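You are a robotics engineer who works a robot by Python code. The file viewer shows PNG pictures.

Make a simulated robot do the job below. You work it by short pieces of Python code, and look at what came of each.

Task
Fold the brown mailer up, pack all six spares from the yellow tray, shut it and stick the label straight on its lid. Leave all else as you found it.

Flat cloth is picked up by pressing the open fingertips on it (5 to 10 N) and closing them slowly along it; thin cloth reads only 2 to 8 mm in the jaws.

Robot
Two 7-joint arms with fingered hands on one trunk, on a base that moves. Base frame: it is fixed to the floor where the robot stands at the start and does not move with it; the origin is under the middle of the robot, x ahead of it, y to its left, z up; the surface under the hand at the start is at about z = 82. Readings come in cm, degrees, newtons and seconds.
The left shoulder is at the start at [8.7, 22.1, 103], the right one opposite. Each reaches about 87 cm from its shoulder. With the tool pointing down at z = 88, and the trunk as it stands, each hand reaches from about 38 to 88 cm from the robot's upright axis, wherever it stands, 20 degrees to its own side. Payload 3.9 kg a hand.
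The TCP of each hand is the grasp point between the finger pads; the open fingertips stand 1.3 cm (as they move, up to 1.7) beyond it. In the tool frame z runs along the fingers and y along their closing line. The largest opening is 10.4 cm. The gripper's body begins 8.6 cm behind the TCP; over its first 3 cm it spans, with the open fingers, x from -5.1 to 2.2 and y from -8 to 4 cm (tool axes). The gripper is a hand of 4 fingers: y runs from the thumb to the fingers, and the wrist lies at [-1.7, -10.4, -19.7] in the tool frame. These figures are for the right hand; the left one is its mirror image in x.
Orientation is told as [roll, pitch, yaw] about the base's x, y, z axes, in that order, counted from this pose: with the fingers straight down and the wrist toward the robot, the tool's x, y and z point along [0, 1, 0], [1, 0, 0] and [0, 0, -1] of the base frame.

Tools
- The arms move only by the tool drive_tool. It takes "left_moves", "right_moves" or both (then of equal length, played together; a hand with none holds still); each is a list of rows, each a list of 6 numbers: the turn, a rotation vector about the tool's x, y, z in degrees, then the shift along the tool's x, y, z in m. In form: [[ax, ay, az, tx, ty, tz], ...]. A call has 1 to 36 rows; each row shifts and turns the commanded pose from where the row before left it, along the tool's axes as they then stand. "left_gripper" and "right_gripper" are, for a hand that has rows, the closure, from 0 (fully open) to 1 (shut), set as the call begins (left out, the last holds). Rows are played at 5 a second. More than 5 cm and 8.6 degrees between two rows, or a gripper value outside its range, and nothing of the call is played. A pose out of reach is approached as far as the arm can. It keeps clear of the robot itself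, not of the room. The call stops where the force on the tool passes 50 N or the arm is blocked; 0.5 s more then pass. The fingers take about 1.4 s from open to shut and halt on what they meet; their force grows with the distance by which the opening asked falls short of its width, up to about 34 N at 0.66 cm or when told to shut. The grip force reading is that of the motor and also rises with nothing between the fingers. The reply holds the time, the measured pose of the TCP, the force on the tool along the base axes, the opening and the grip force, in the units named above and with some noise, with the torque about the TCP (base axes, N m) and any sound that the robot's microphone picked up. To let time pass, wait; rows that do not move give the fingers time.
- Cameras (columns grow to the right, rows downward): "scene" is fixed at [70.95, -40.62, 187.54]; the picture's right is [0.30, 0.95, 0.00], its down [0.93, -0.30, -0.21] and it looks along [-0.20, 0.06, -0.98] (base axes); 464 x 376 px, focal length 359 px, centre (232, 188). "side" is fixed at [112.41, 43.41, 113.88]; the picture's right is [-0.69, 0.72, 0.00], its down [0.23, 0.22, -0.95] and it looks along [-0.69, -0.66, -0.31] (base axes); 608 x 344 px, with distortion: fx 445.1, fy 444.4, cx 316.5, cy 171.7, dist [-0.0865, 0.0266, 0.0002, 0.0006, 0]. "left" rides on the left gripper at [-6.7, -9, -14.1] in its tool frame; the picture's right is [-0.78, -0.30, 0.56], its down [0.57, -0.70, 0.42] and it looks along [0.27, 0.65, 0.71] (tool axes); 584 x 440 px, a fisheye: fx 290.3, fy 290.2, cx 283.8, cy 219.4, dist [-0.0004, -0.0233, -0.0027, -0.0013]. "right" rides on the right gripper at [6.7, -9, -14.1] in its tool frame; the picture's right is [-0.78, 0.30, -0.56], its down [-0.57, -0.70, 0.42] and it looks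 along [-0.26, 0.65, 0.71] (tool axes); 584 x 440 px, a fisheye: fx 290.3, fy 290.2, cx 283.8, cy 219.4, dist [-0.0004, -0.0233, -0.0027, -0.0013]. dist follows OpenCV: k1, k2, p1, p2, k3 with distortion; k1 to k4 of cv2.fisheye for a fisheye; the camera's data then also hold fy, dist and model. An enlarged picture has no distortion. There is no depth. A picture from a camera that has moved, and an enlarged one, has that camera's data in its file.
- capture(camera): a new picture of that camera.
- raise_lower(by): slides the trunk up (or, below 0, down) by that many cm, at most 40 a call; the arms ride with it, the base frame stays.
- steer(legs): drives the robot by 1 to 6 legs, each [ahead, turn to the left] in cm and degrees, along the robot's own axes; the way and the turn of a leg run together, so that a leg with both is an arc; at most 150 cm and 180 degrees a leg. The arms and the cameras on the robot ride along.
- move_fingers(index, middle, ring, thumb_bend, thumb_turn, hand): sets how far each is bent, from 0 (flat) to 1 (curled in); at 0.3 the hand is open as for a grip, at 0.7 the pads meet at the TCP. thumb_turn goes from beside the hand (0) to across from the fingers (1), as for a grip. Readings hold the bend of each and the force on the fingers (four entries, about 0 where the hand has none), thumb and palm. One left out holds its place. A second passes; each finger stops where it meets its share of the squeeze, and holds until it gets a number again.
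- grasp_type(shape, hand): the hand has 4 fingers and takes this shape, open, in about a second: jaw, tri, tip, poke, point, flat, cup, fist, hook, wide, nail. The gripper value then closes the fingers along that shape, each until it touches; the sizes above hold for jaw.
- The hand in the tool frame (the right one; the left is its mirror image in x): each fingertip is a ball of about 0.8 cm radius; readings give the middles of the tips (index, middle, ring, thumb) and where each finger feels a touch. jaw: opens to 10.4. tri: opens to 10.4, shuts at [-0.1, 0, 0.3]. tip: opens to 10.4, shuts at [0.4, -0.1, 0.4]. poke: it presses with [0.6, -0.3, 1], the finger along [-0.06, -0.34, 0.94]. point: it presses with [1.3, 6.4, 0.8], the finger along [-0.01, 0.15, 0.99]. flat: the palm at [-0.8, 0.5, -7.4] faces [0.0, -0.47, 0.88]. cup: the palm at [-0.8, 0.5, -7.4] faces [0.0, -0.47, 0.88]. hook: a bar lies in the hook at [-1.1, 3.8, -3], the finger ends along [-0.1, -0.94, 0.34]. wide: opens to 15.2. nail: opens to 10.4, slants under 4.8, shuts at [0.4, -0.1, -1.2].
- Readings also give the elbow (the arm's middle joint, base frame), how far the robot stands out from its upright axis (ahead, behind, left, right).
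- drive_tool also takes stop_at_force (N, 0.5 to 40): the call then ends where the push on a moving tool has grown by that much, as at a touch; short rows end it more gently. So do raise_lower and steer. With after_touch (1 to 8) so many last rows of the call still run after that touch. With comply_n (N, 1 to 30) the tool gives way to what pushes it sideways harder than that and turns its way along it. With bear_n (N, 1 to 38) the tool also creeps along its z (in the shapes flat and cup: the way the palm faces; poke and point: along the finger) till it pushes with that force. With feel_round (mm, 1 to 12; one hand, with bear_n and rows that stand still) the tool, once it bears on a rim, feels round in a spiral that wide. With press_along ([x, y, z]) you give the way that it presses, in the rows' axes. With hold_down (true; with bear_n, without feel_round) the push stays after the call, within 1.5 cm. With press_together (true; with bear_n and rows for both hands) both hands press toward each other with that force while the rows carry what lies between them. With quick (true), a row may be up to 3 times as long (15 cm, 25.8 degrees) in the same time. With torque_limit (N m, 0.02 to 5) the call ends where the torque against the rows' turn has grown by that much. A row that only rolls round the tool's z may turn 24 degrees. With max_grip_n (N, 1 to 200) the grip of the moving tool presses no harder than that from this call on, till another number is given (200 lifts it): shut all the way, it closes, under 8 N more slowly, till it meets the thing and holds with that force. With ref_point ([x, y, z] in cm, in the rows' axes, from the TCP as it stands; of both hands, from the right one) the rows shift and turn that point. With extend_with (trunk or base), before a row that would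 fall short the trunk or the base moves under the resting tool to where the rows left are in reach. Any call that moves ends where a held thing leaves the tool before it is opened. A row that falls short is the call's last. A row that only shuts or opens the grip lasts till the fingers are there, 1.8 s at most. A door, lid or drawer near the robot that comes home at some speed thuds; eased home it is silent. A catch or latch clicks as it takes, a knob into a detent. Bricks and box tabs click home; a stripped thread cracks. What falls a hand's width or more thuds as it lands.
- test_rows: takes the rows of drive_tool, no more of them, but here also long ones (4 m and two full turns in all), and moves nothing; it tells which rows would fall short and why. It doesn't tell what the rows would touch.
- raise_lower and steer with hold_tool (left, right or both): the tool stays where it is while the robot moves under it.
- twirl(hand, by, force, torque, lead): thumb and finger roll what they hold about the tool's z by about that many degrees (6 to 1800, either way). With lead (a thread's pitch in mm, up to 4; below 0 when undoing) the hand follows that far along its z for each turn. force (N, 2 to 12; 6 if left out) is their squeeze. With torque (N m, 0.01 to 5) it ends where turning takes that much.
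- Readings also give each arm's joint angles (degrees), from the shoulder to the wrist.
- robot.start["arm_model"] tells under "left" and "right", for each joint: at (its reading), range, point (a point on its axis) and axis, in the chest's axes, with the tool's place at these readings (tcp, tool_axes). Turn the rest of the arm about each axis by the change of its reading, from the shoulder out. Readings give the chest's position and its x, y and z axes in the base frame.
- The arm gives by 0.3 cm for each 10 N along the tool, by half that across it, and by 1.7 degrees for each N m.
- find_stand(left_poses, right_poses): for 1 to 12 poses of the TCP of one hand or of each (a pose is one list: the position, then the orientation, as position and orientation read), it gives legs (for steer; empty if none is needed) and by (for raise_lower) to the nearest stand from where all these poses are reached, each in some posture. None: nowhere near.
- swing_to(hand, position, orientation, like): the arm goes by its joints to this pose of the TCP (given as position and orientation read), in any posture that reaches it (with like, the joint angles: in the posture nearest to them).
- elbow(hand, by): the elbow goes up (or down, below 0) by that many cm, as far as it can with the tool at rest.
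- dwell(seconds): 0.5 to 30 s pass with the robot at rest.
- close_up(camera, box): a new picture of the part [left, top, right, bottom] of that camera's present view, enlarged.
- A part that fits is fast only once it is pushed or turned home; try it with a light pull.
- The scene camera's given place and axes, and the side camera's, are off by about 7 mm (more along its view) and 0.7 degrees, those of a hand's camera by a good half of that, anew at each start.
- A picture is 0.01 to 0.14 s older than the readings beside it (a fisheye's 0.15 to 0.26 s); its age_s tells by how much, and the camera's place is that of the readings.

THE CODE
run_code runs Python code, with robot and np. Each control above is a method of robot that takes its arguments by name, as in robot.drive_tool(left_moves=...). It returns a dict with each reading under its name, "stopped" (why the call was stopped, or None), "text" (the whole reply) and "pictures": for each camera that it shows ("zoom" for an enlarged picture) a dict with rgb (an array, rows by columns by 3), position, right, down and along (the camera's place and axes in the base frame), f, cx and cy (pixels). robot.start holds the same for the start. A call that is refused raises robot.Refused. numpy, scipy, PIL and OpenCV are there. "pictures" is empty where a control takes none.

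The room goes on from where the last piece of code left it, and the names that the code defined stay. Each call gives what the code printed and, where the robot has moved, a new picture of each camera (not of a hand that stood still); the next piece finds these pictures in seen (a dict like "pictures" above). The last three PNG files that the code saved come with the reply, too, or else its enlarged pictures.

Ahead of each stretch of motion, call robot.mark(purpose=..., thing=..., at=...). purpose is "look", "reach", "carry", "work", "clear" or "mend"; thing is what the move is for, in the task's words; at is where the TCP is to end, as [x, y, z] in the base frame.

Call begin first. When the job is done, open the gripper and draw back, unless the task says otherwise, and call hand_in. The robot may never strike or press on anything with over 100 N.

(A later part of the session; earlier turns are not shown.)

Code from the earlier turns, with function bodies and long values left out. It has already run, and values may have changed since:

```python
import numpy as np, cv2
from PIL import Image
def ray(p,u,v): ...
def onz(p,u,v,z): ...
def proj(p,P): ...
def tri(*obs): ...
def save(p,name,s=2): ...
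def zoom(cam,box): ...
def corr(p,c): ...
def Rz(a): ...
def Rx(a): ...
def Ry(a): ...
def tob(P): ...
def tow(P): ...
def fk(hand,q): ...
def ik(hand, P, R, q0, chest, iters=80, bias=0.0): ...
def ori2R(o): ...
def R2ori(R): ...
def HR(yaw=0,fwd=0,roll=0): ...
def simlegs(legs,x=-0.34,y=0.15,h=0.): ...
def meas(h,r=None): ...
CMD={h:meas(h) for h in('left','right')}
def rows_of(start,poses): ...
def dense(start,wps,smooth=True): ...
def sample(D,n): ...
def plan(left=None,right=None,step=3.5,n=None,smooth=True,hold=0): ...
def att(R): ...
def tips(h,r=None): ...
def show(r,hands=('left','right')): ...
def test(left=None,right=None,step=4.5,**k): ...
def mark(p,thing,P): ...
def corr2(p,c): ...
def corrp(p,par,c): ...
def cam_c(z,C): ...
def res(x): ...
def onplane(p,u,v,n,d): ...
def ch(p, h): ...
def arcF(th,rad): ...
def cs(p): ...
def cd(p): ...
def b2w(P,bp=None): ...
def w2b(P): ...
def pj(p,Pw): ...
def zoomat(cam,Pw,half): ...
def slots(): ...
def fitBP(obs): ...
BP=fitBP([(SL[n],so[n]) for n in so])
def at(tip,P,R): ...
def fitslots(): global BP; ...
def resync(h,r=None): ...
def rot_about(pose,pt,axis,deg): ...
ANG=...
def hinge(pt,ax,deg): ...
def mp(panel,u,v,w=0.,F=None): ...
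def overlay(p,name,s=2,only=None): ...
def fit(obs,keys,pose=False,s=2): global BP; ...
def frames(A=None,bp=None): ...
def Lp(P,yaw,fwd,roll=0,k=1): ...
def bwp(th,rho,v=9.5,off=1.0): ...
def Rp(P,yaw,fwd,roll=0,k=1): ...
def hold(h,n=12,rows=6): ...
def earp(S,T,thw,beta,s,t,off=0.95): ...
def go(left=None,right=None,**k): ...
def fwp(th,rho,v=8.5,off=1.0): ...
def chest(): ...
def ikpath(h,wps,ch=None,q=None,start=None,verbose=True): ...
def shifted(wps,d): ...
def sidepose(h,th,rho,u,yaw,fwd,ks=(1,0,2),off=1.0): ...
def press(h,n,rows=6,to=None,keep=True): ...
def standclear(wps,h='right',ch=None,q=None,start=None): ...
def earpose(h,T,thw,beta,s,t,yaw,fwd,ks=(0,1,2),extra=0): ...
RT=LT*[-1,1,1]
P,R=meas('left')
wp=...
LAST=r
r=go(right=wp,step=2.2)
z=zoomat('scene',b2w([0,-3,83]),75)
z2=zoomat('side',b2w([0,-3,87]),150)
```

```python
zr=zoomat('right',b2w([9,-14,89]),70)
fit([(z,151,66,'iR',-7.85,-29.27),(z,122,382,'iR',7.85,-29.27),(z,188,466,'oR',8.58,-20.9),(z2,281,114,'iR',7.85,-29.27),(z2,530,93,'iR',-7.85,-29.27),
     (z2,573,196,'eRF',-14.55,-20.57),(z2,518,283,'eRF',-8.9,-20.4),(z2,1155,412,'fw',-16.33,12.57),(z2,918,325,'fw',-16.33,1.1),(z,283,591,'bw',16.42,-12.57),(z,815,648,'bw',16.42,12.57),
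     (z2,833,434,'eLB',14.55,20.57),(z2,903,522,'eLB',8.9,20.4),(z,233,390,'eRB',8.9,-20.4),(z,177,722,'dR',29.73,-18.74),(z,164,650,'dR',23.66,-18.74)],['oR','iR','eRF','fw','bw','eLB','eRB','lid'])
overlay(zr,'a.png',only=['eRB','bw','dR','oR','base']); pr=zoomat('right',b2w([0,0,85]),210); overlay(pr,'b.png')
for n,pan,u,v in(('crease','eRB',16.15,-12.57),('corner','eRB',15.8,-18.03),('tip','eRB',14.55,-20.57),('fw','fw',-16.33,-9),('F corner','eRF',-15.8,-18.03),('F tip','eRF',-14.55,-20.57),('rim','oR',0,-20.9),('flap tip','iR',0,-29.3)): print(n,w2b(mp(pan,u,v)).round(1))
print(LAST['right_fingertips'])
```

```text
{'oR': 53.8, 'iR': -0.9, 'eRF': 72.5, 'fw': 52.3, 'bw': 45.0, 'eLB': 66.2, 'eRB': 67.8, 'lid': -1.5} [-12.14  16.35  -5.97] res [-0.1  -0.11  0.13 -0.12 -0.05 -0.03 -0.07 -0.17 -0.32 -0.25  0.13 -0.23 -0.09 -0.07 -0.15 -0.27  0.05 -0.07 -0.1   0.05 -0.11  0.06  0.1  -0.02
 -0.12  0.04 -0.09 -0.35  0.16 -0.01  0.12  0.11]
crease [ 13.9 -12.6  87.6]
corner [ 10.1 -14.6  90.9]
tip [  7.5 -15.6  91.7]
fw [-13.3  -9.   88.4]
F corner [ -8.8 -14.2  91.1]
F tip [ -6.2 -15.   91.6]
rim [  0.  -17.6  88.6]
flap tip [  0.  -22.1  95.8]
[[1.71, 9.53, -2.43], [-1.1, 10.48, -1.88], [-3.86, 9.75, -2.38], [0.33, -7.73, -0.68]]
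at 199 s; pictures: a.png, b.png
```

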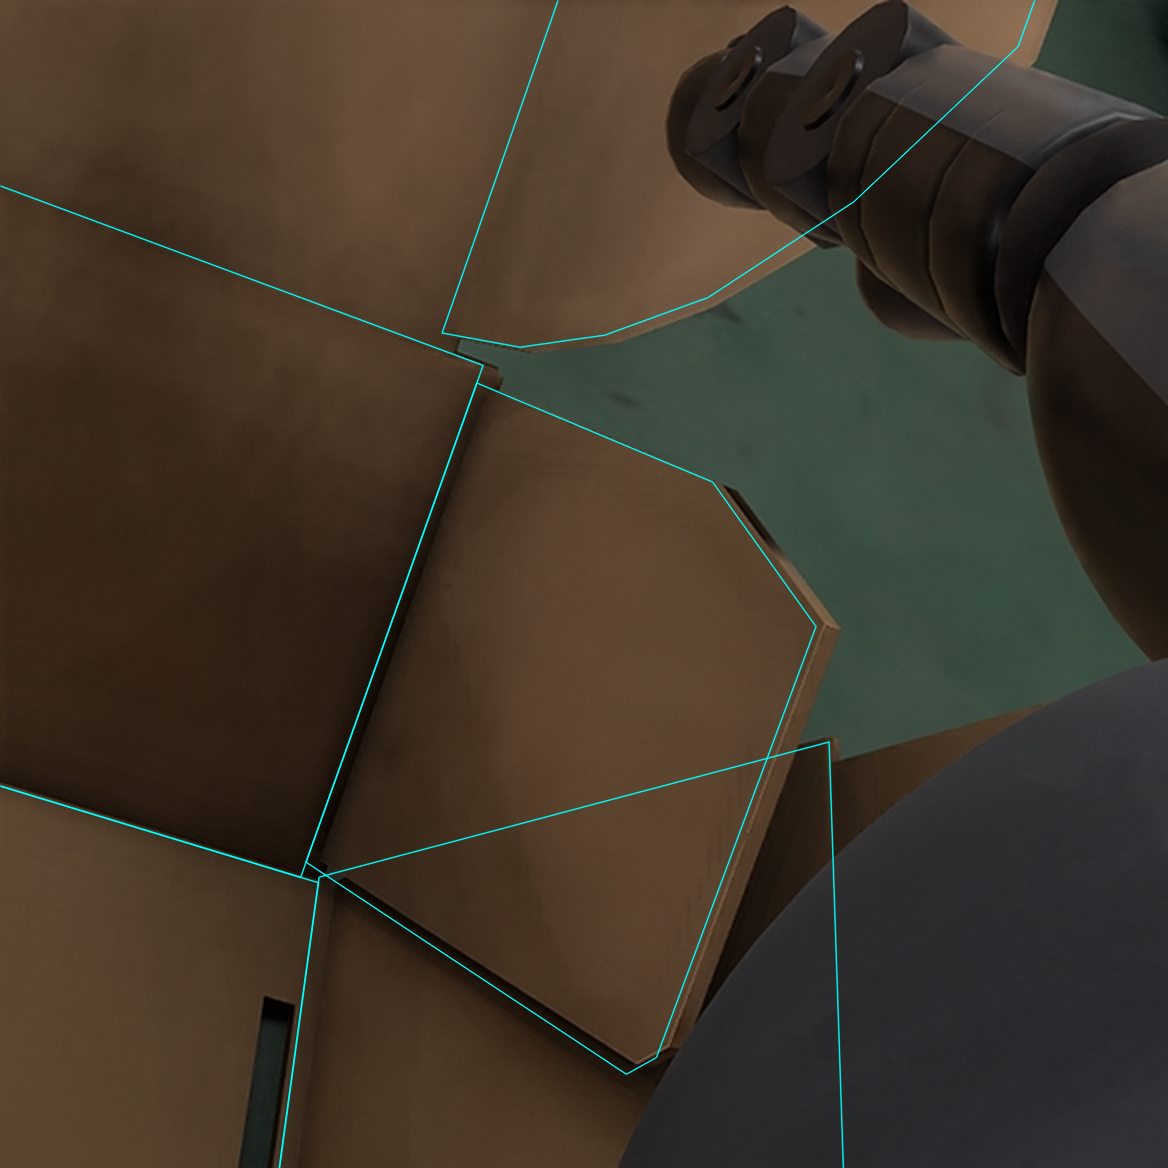

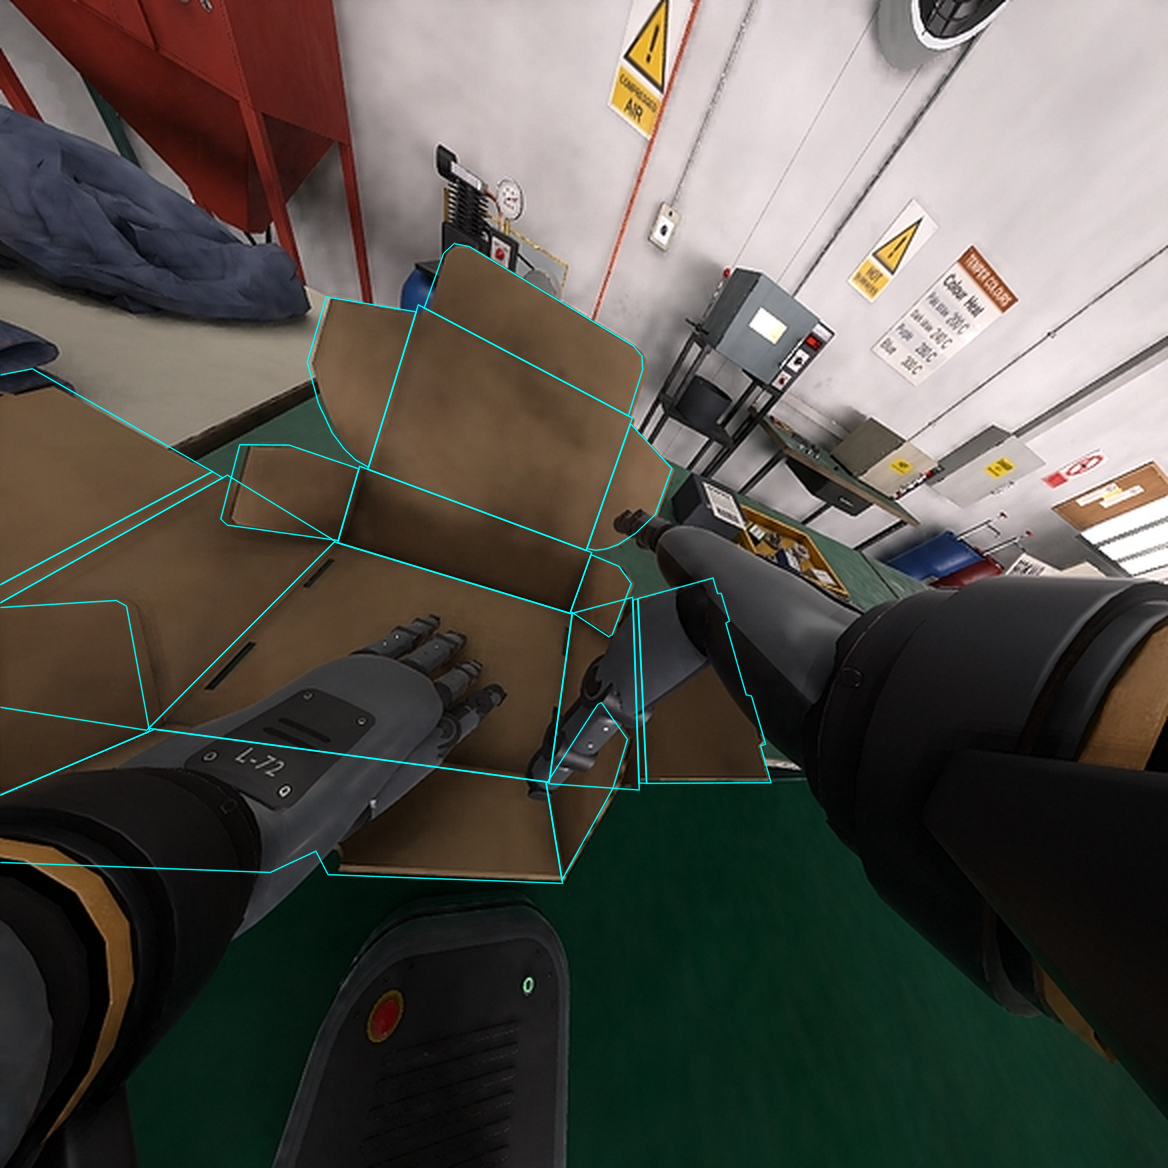

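```python
def ball(thw,beta,s=6.0,off=0.85):
    "centre of a fingertip on the chamfer of the right back ear"
    t=7.32-(s-5.46)*1.25/2.54
    c=earp(-1,1,thw,beta,s,t,0); e=earp(-1,1,thw,beta,s+1,t,0)-c; a=earp(-1,1,thw,beta,s,t+1,0)-c
    return c+off*(0.897*a+0.442*e)
for th,b in((45,68),(55,74),(66,82),(78,87),(90,89)): print(th,ball(th,b).round(2))
B0=ball(45,68); n0=np.array([0.33,0,0.94])
wp=[Rp(B0+[0.3,0.1,3.0],-12,0,12),Rp(B0+1.0*n0,-12,-1,12)]
mark('reach','right back ear of the mailer',wp[-1][0]); r=go(right=wp,step=1.5)
T=tips('right'); print('R tips box',np.round([w2b(t) for t in T],2))
def dots(p,name,pts,only=None):
    overlay(p,name,only=only); im=np.array(Image.open(name))
    for X in pts:
        q=pj(p,X)*2; rad=0.8*p['f']*2/np.dot(tow(X)-p['position'],p['along'])
        cv2.circle(im,(int(q[0]),int(q[1])),int(rad),(255,255,0),1,cv2.LINE_AA)
    Image.fromarray(im).save(name)
za=zoomat('scene',b2w([9,-14,90]),32); zb=zoomat('right',b2w([9,-14,90]),60); zc=zoomat('side',b2w([9,-14,90]),45)
dots(za,'a.png',T,['eRB','bw']); dots(zb,'b.png',T,['eRB','bw']); dots(zc,'c.png',T,['eRB','bw'])
```

```text
45 [  9.83 -14.96  91.86]
55 [  7.94 -14.33  92.07]
66 [  5.89 -13.46  91.86]
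78 [  3.88 -12.9   91.12]
90 [  2.11 -12.68  89.97]
t 200.3 stopped None {}
right [-12.98   5.14  91.32] [-18.1  -0.6  12.1] cmd-meas [-0.1  -0.12  0.03] F [0.  0.9 0. ] open 15.88 ff [0.0, 0.0, 0.0, 0.0, 0.1, 0.0] elb [-30. -28. 126.] q [  90.   38. -107.  114.   40.  -68.  136.]
  > left_touch: [[-1.51, 8.14, -0.4], [1.06, 9.72, -0.47], -, -]
  > right joints allow a turn about the tool's z of: [70.0, -360.0]
R tips box [[ 10.06 -12.05  93.89]
 [ 10.29 -14.86  92.82]
 [  8.99 -17.45  92.74]
 [ -7.19  -9.45  92.13]]
at 200 s; pictures: scene, right, side, a.png, b.png, c.png
```

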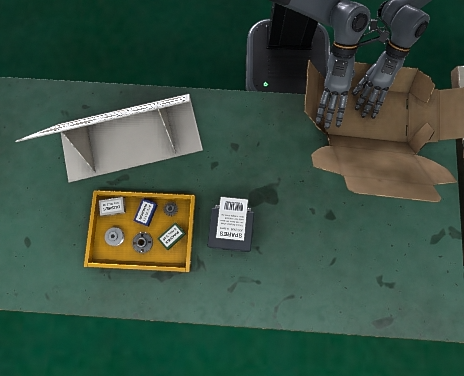

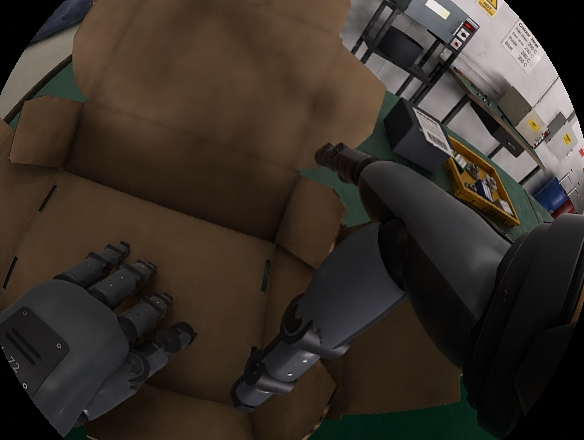

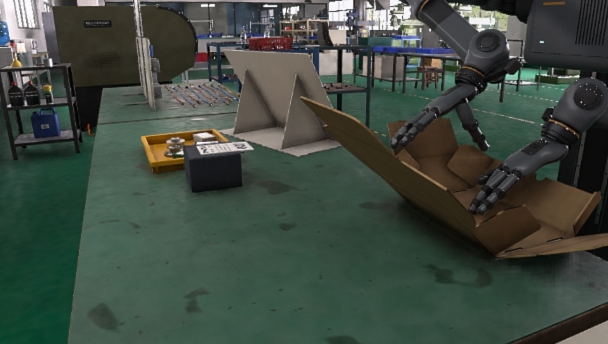

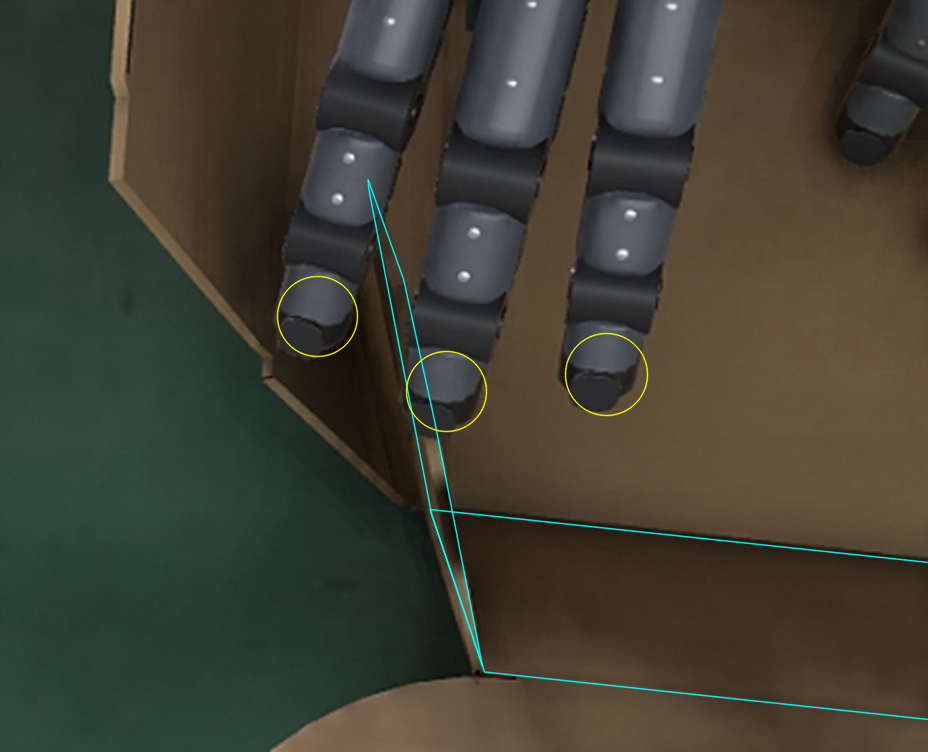

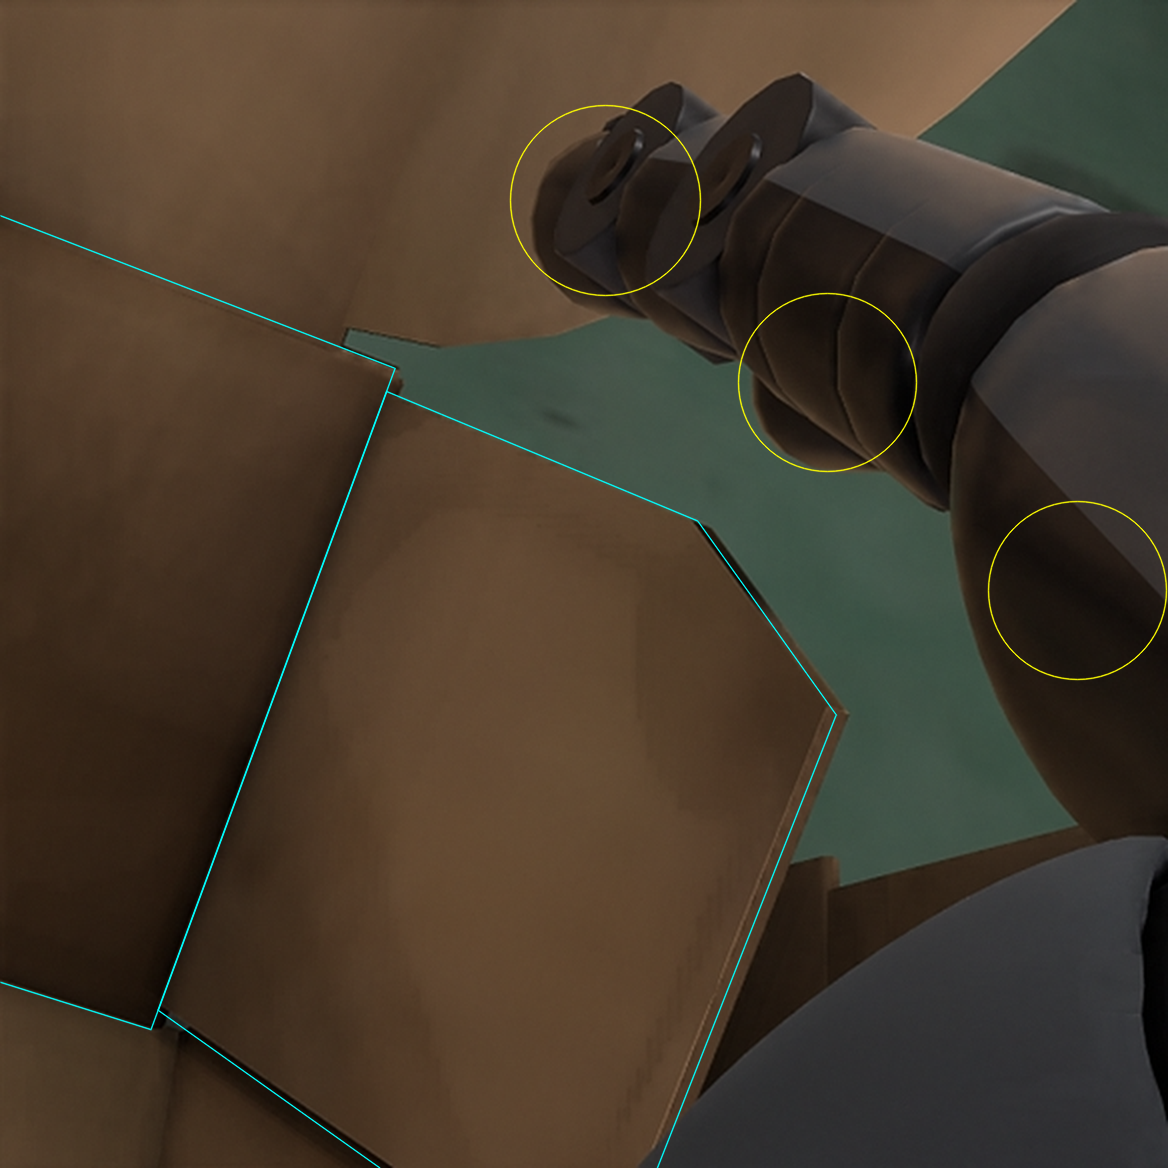

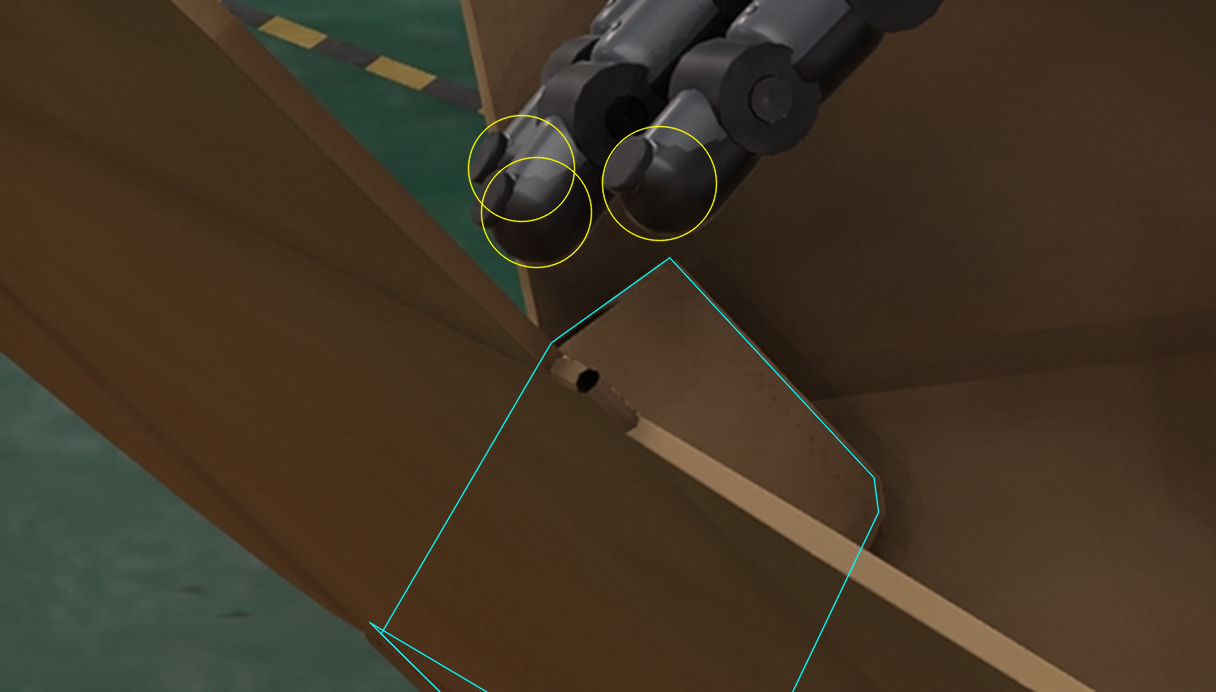

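```python
def bpose(th,b,yaw=-12,fwd=-1,roll=12,s0=6.15,off=0.78): return Rp(ball(th,b,max(5.46,s0-0.8*np.radians(th-45)),off),yaw,fwd,roll)
mark('work','back wall of the mailer',bpose(66,81)[0])
r=go(right=[bpose(45,68,off=0.55)],step=0.5,stop_at_force=2)
print('R tips box',np.round([w2b(t) for t in tips('right')],2))
if max(r['right_finger forces'])>0.5 and r['right_finger forces'][1]>=max(r['right_finger forces']):
    r=hold('right',5,rows=4)
    print('R tips box',np.round([w2b(t) for t in tips('right')],2))
T=tips('right'); za=zoomat('scene',b2w([9,-14,90]),32); zb=zoomat('right',b2w([9,-14,90]),60); zc=zoomat('side',b2w([9,-14,90]),45)
dots(za,'a.png',T,['eRB','bw']); dots(zb,'b.png',T,['eRB','bw']); dots(zc,'c.png',T,['eRB','bw'])
```

```text
t 201.4 stopped None {}
right [-13.48   5.21  90.18] [-18.2  -0.6  12.1] cmd-meas [-0.19 -0.14 -0.  ] F [ 0.3 -0.6  0.3] open 15.88 ff [0.1, 0.2, 0.0, 0.0, 0.1, 0.1] elb [-30. -28. 125.] q [  89.   37. -108.  114.   38.  -68.  137.]
  > left_touch: [[-1.53, 8.11, -0.49], [1.12, 9.8, -0.6], -, -]
  > right joints allow a turn about the tool's z of: [70.0, -360.0]
R tips box [[  9.55 -12.05  92.75]
 [  9.79 -14.88  91.73]
 [  8.47 -17.44  91.6 ]
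 [ -7.69  -9.41  90.99]]
at 201 s; pictures: scene, right, side, a.png, b.png, c.png
```

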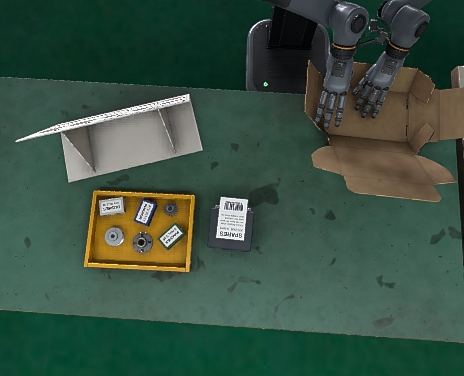

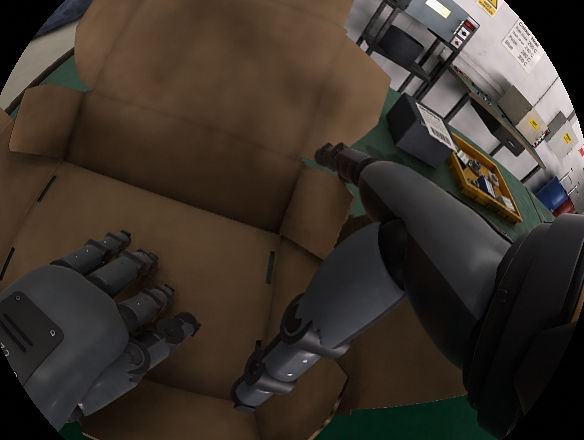

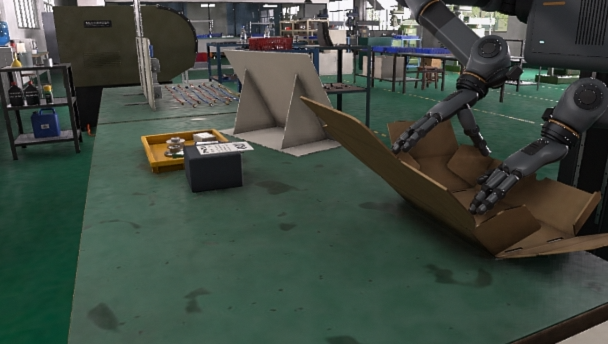

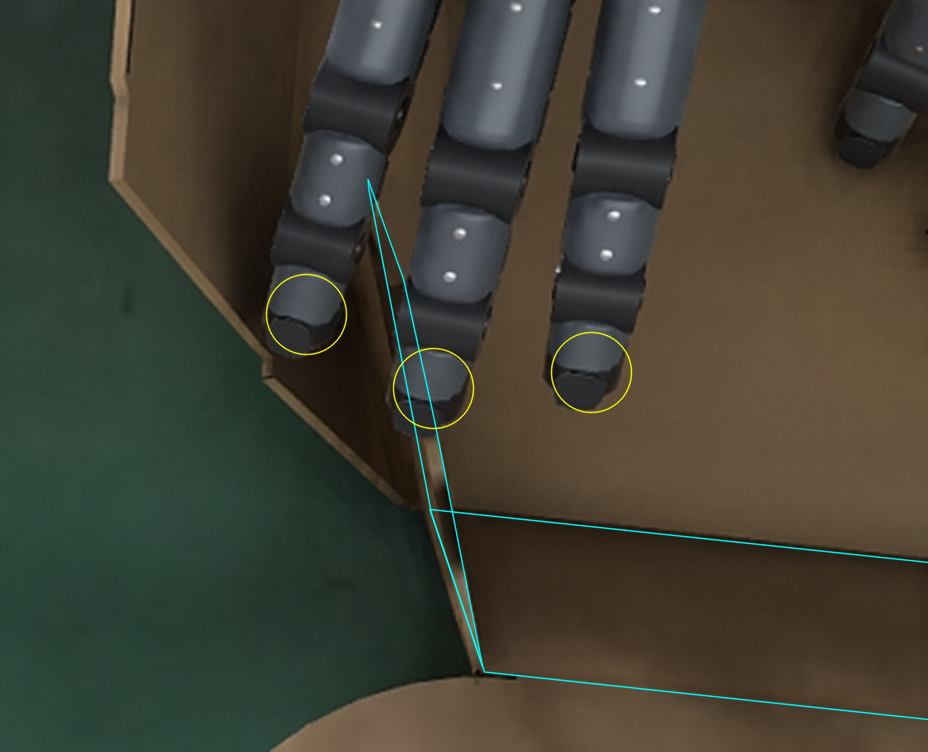

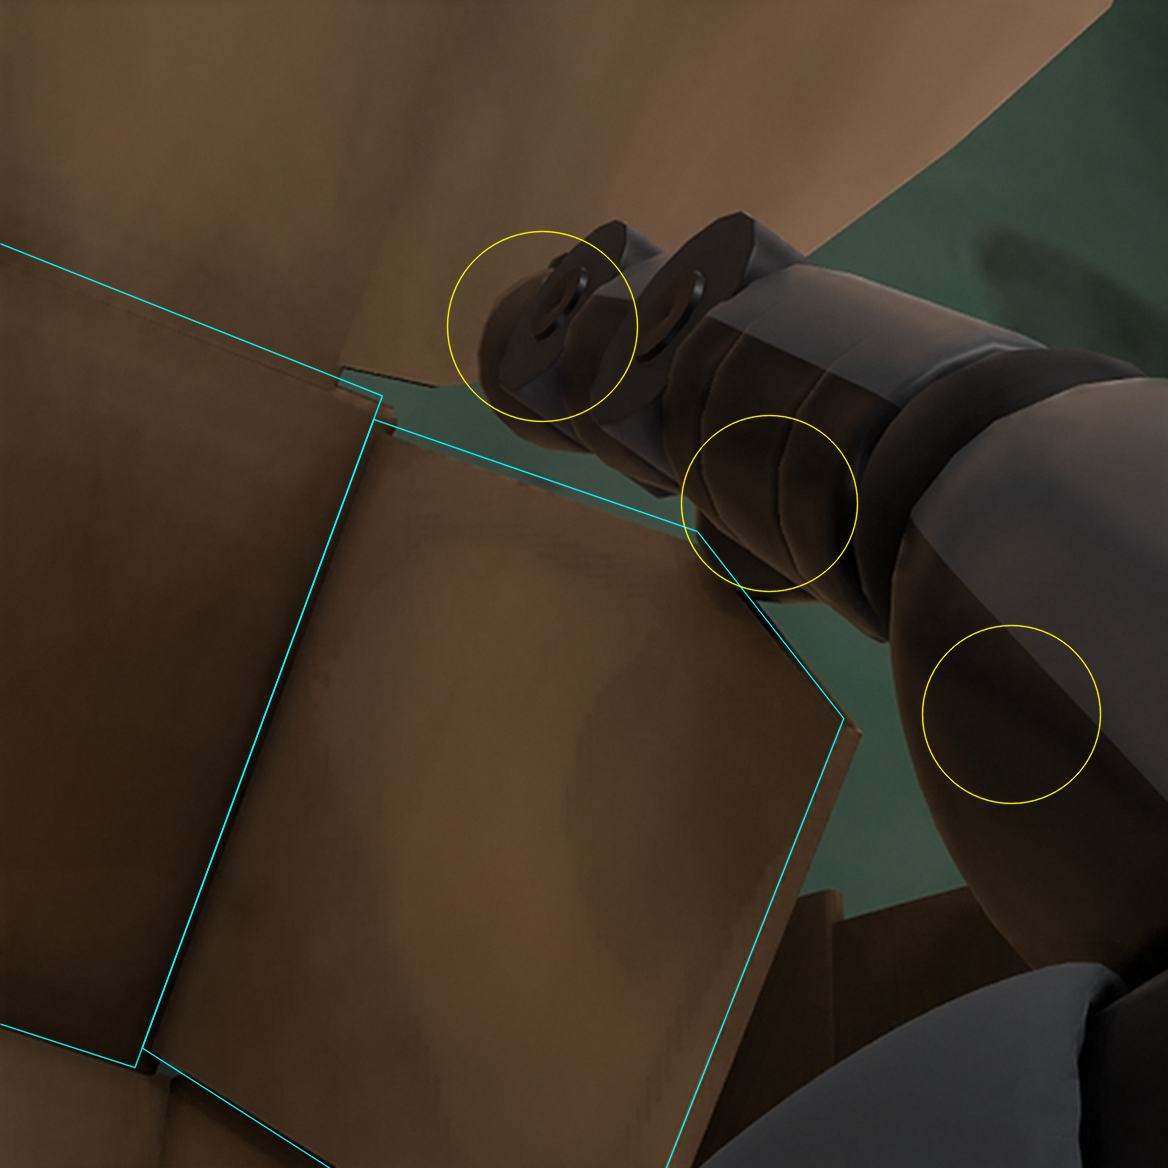

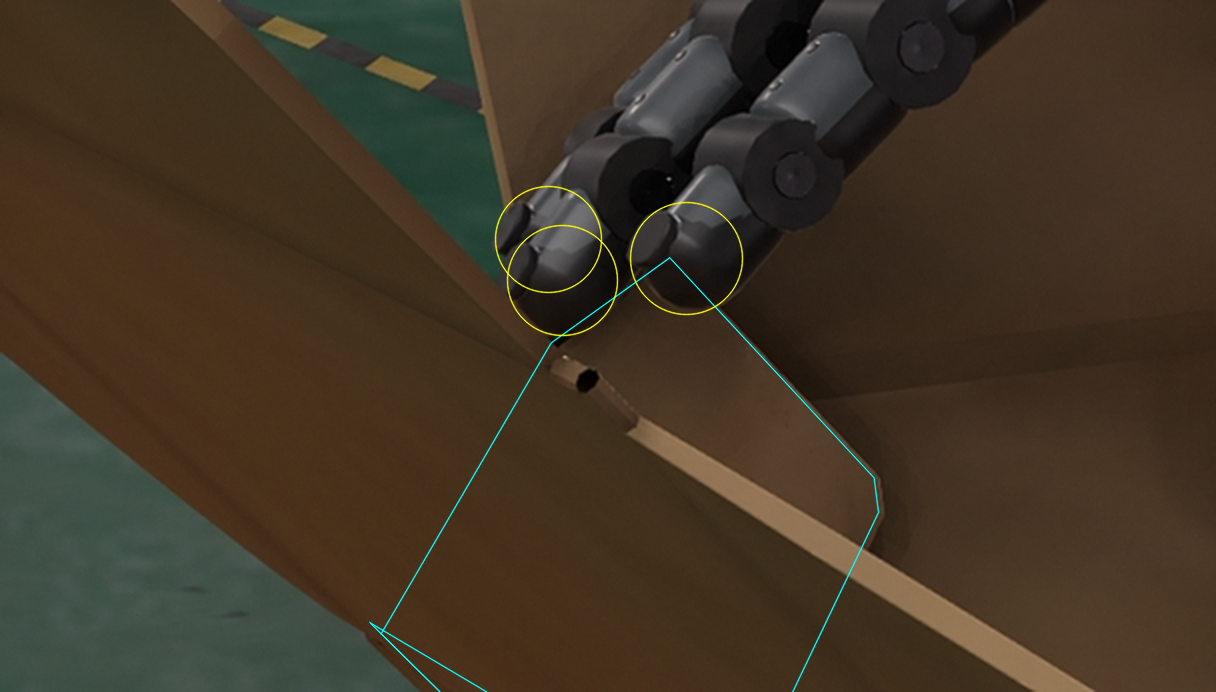

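```python
def along(h,dbox,R=None):
    d=Rz(BP[2])@np.array(dbox,float); d/=np.linalg.norm(d); R=CMD[h][1] if R is None else R
    return [float(a) for a in R.T@d]
r=go(right=[CMD['right']],n=5,bear_n=5,hold_down=True,press_along=along('right',[-0.28,0.17,-0.94]),check=False)
print(r['right_finger forces'],r['right_fingertips'],r.get('right_touch'))
T=tips('right'); print('R tips box',np.round([w2b(t) for t in T],2))
za=zoomat('scene',b2w([9,-14,90]),32); zb=zoomat('right',b2w([9,-14,90]),60); zc=zoomat('side',b2w([9,-14,90]),45)
dots(za,'a.png',T,['eRB','bw']); dots(zb,'b.png',T,['eRB','bw']); dots(zc,'c.png',T,['eRB','bw'])
```

```text
t 202.9 stopped None {}
right [-13.6    5.39  89.68] [-18.   -0.1  12.1] cmd-meas [0. 0. 0.] F [-0.2 -0.8  2.4] open 15.88 ff [0.0, 2.0, 0.0, 0.0, 0.0, 0.0] elb [-30. -28. 125.] q [  88.   36. -108.  113.   37.  -69.  138.]
  > left_mean force: [1.27, 0.75, 14.59]
  > left_touch: [[-1.52, 8.09, -0.4], [1.06, 9.78, -0.54], -, -]
  > right_mean force: [-0.01, -0.62, 1.92]
  > right_touch: [-, [-1.15, 10.6, -1.7], -, -]
  > right joints allow a turn about the tool's z of: [70.0, -360.0]
[0.0, 2.0, 0.0, 0.0, 0.0, 0.0] [[1.76, 9.66, -2.35], [-1.1, 10.78, -2.18], [-3.86, 9.75, -2.38], [0.33, -7.73, -0.68]] [None, [-1.15, 10.6, -1.7], None, None]
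R tips box [[  9.39 -11.87  92.33]
 [  9.91 -14.8   91.56]
 [  8.33 -17.27  91.18]
 [ -7.84  -9.27  90.43]]
at 203 s; pictures: scene, right, side, a.png, b.png, c.png
```

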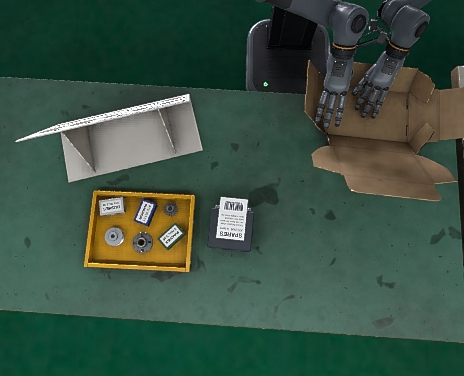

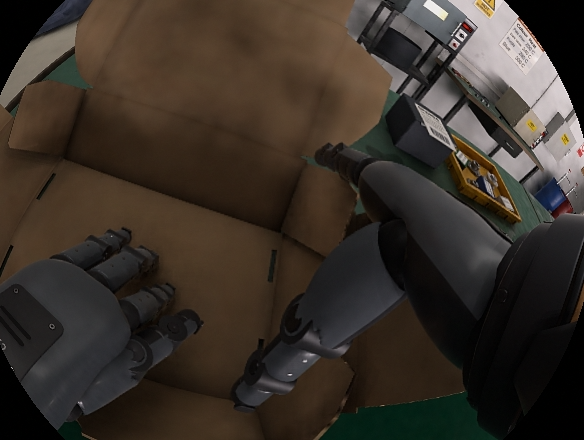

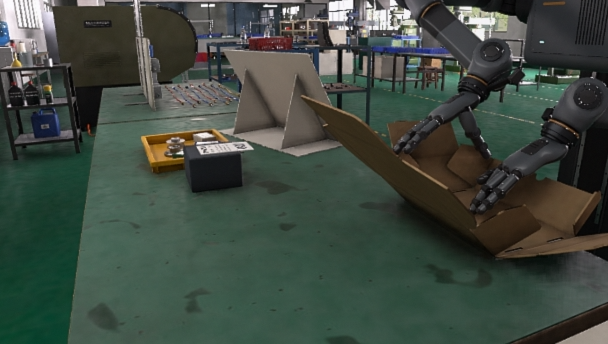

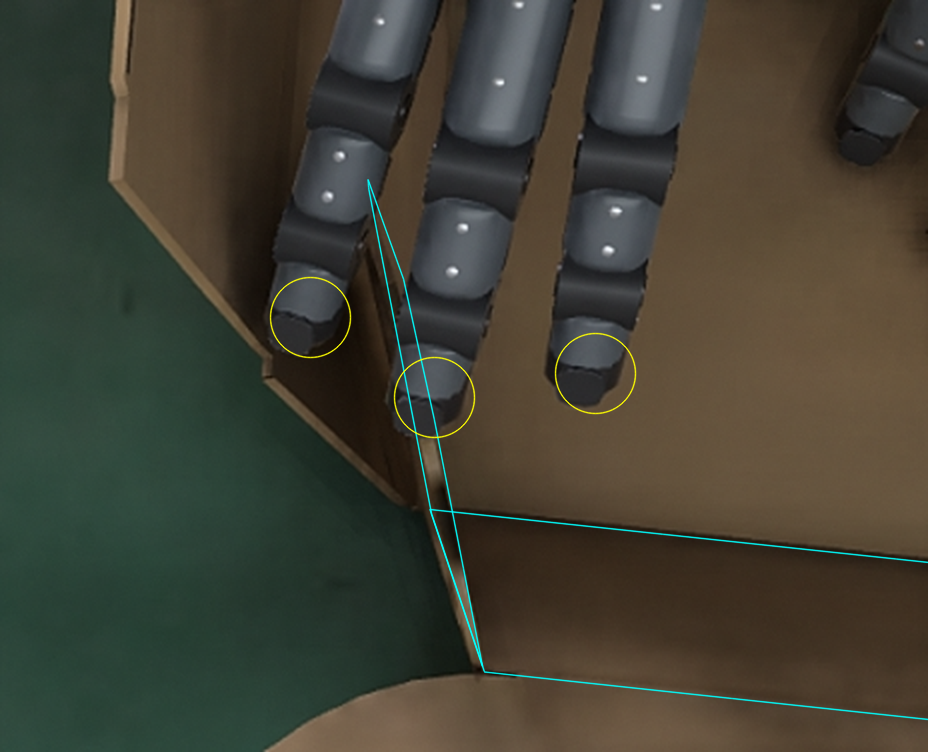

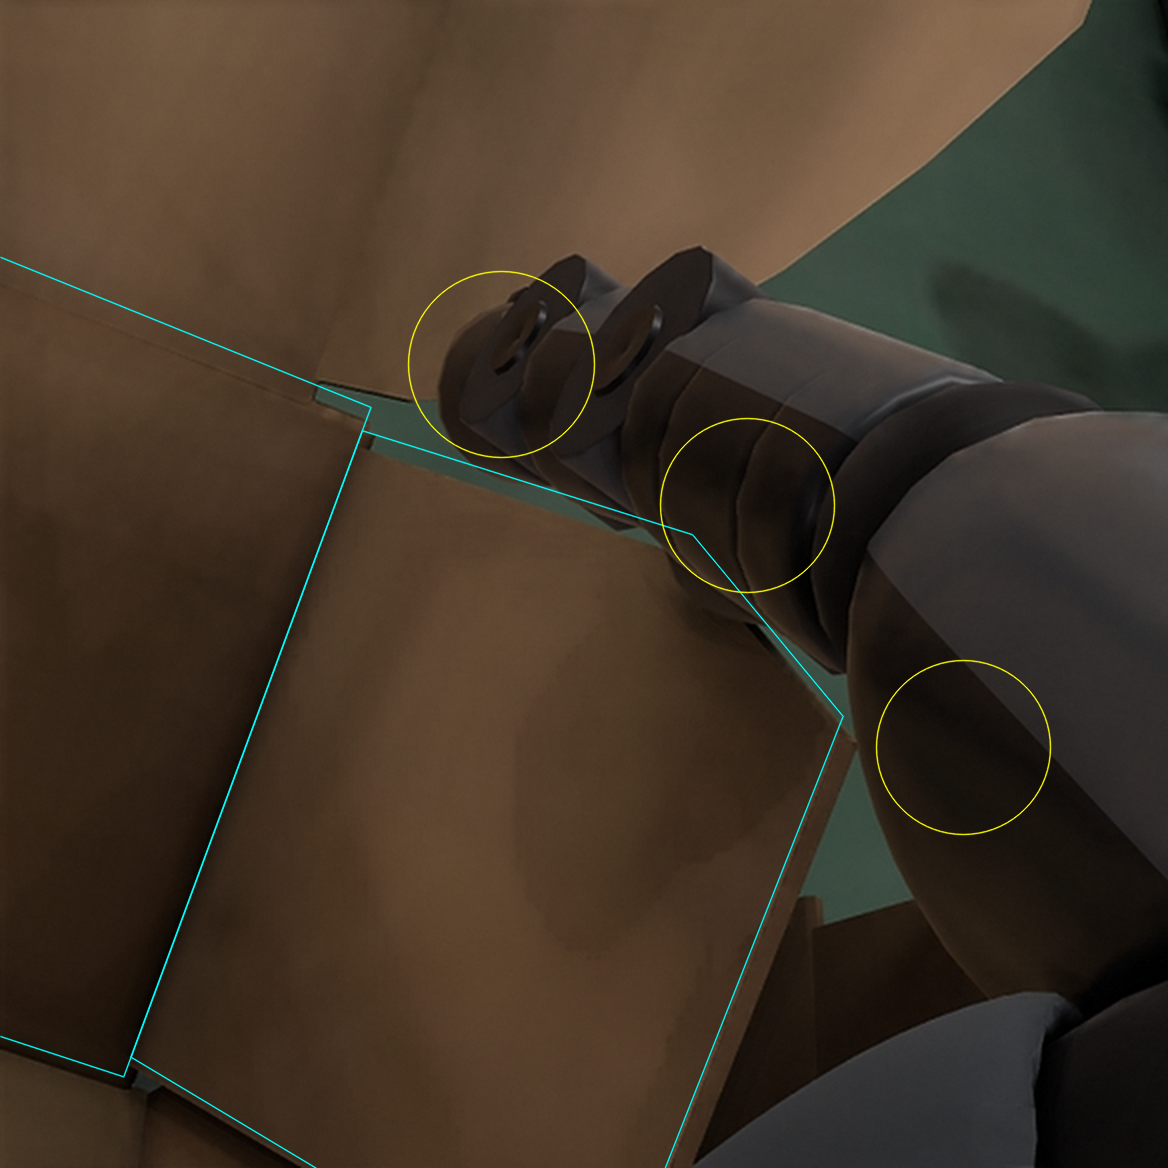

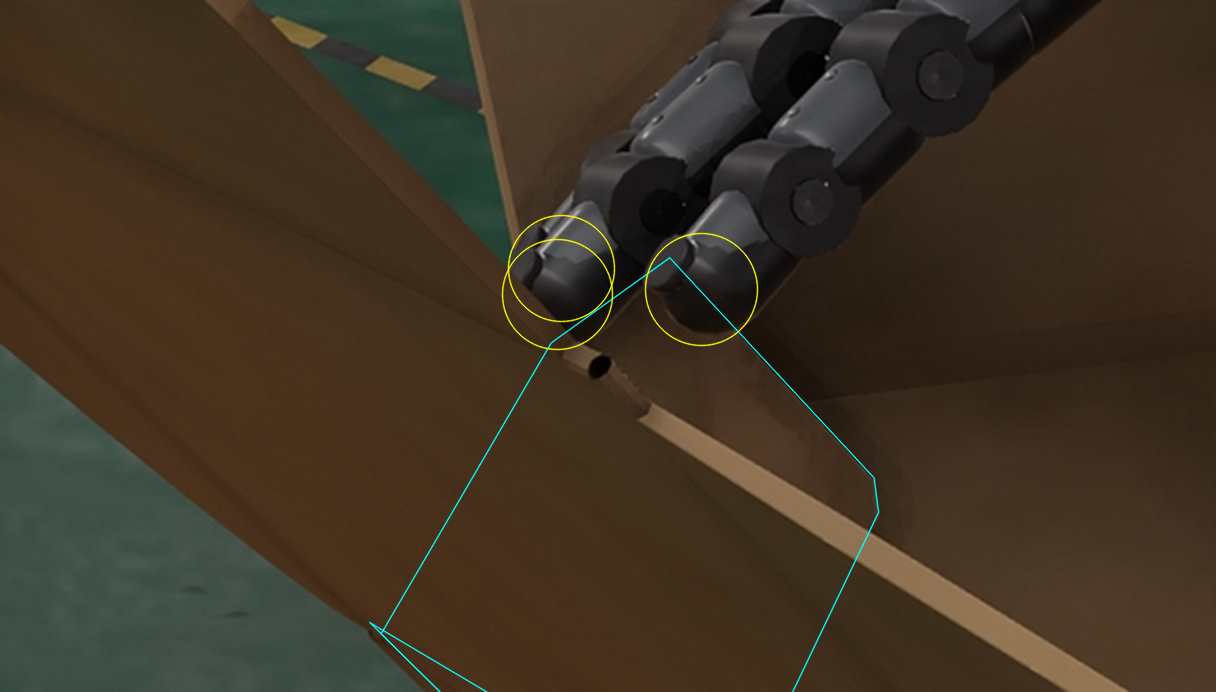

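```python
def bdelta(th0,b0,lst):
    P,R=CMD['right']; P0=bpose(th0,b0)[0]
    return [(P+bpose(th,b)[0]-P0,R) for th,b in lst]
wp=bdelta(46.5,68,[(50,69.5),(58,75),(66,81)])
r=go(right=wp,n=14,hold=3,bear_n=6,hold_down=True,press_along=along('right',[0,0.08,-1]),check=False)
print(r['right_finger forces'],r['right_fingertips'],r.get('right_touch'),r.get('right_still pressing with'))
T=tips('right'); print('R tips box',np.round([w2b(t) for t in T],2))
ANG.update(bw=66,eRB=81)
za=zoomat('scene',b2w([3,-3,86]),70); zb=zoomat('right',b2w([6,-13,90]),70); zc=zoomat('side',b2w([0,0,87]),150)
dots(za,'a.png',T); dots(zb,'b.png',T,['eRB','bw']); dots(zc,'c.png',T,['eRB','bw','eLB','oL','iL'])
```

```text
t 206.8 stopped None {}
right [-16.86   7.31  88.  ] [-17.9  -0.8  12.1] cmd-meas [0. 0. 0.] F [ 0.5  0.5 -0.6] open 15.88 ff [0.0, 0.9, 0.7, 0.1, 0.0, 0.0] elb [-29. -26. 123.] q [  86.   32. -108.  115.   36.  -73.  141.]
  > left_mean force: [1.04, 0.31, 15.12]
  > left_touch: [[-1.53, 8.14, -0.47], [1.07, 9.83, -0.58], -, -]
  > right_mean force: [0.15, 0.08, 0.42]
  > right_touch: [-, [-1.6, 11.7, -2.27], [-3.25, 9.05, -2.91], -]
  > right joints allow a turn about the tool's z of: [70.0, -360.0]
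[0.0, 0.9, 0.7, 0.1, 0.0, 0.0] [[1.76, 9.66, -2.35], [-1.17, 10.84, -2.21], [-3.86, 9.75, -2.38], [0.33, -7.73, -0.68]] [None, [-1.6, 11.7, -2.27], [-3.25, 9.05, -2.91], None] 6
R tips box [[  5.99 -10.25  90.53]
 [  6.56 -13.26  89.76]
 [  4.94 -15.65  89.38]
 [-11.28  -7.73  88.84]]
at 207 s; pictures: scene, right, side, a.png, b.png, c.png
```

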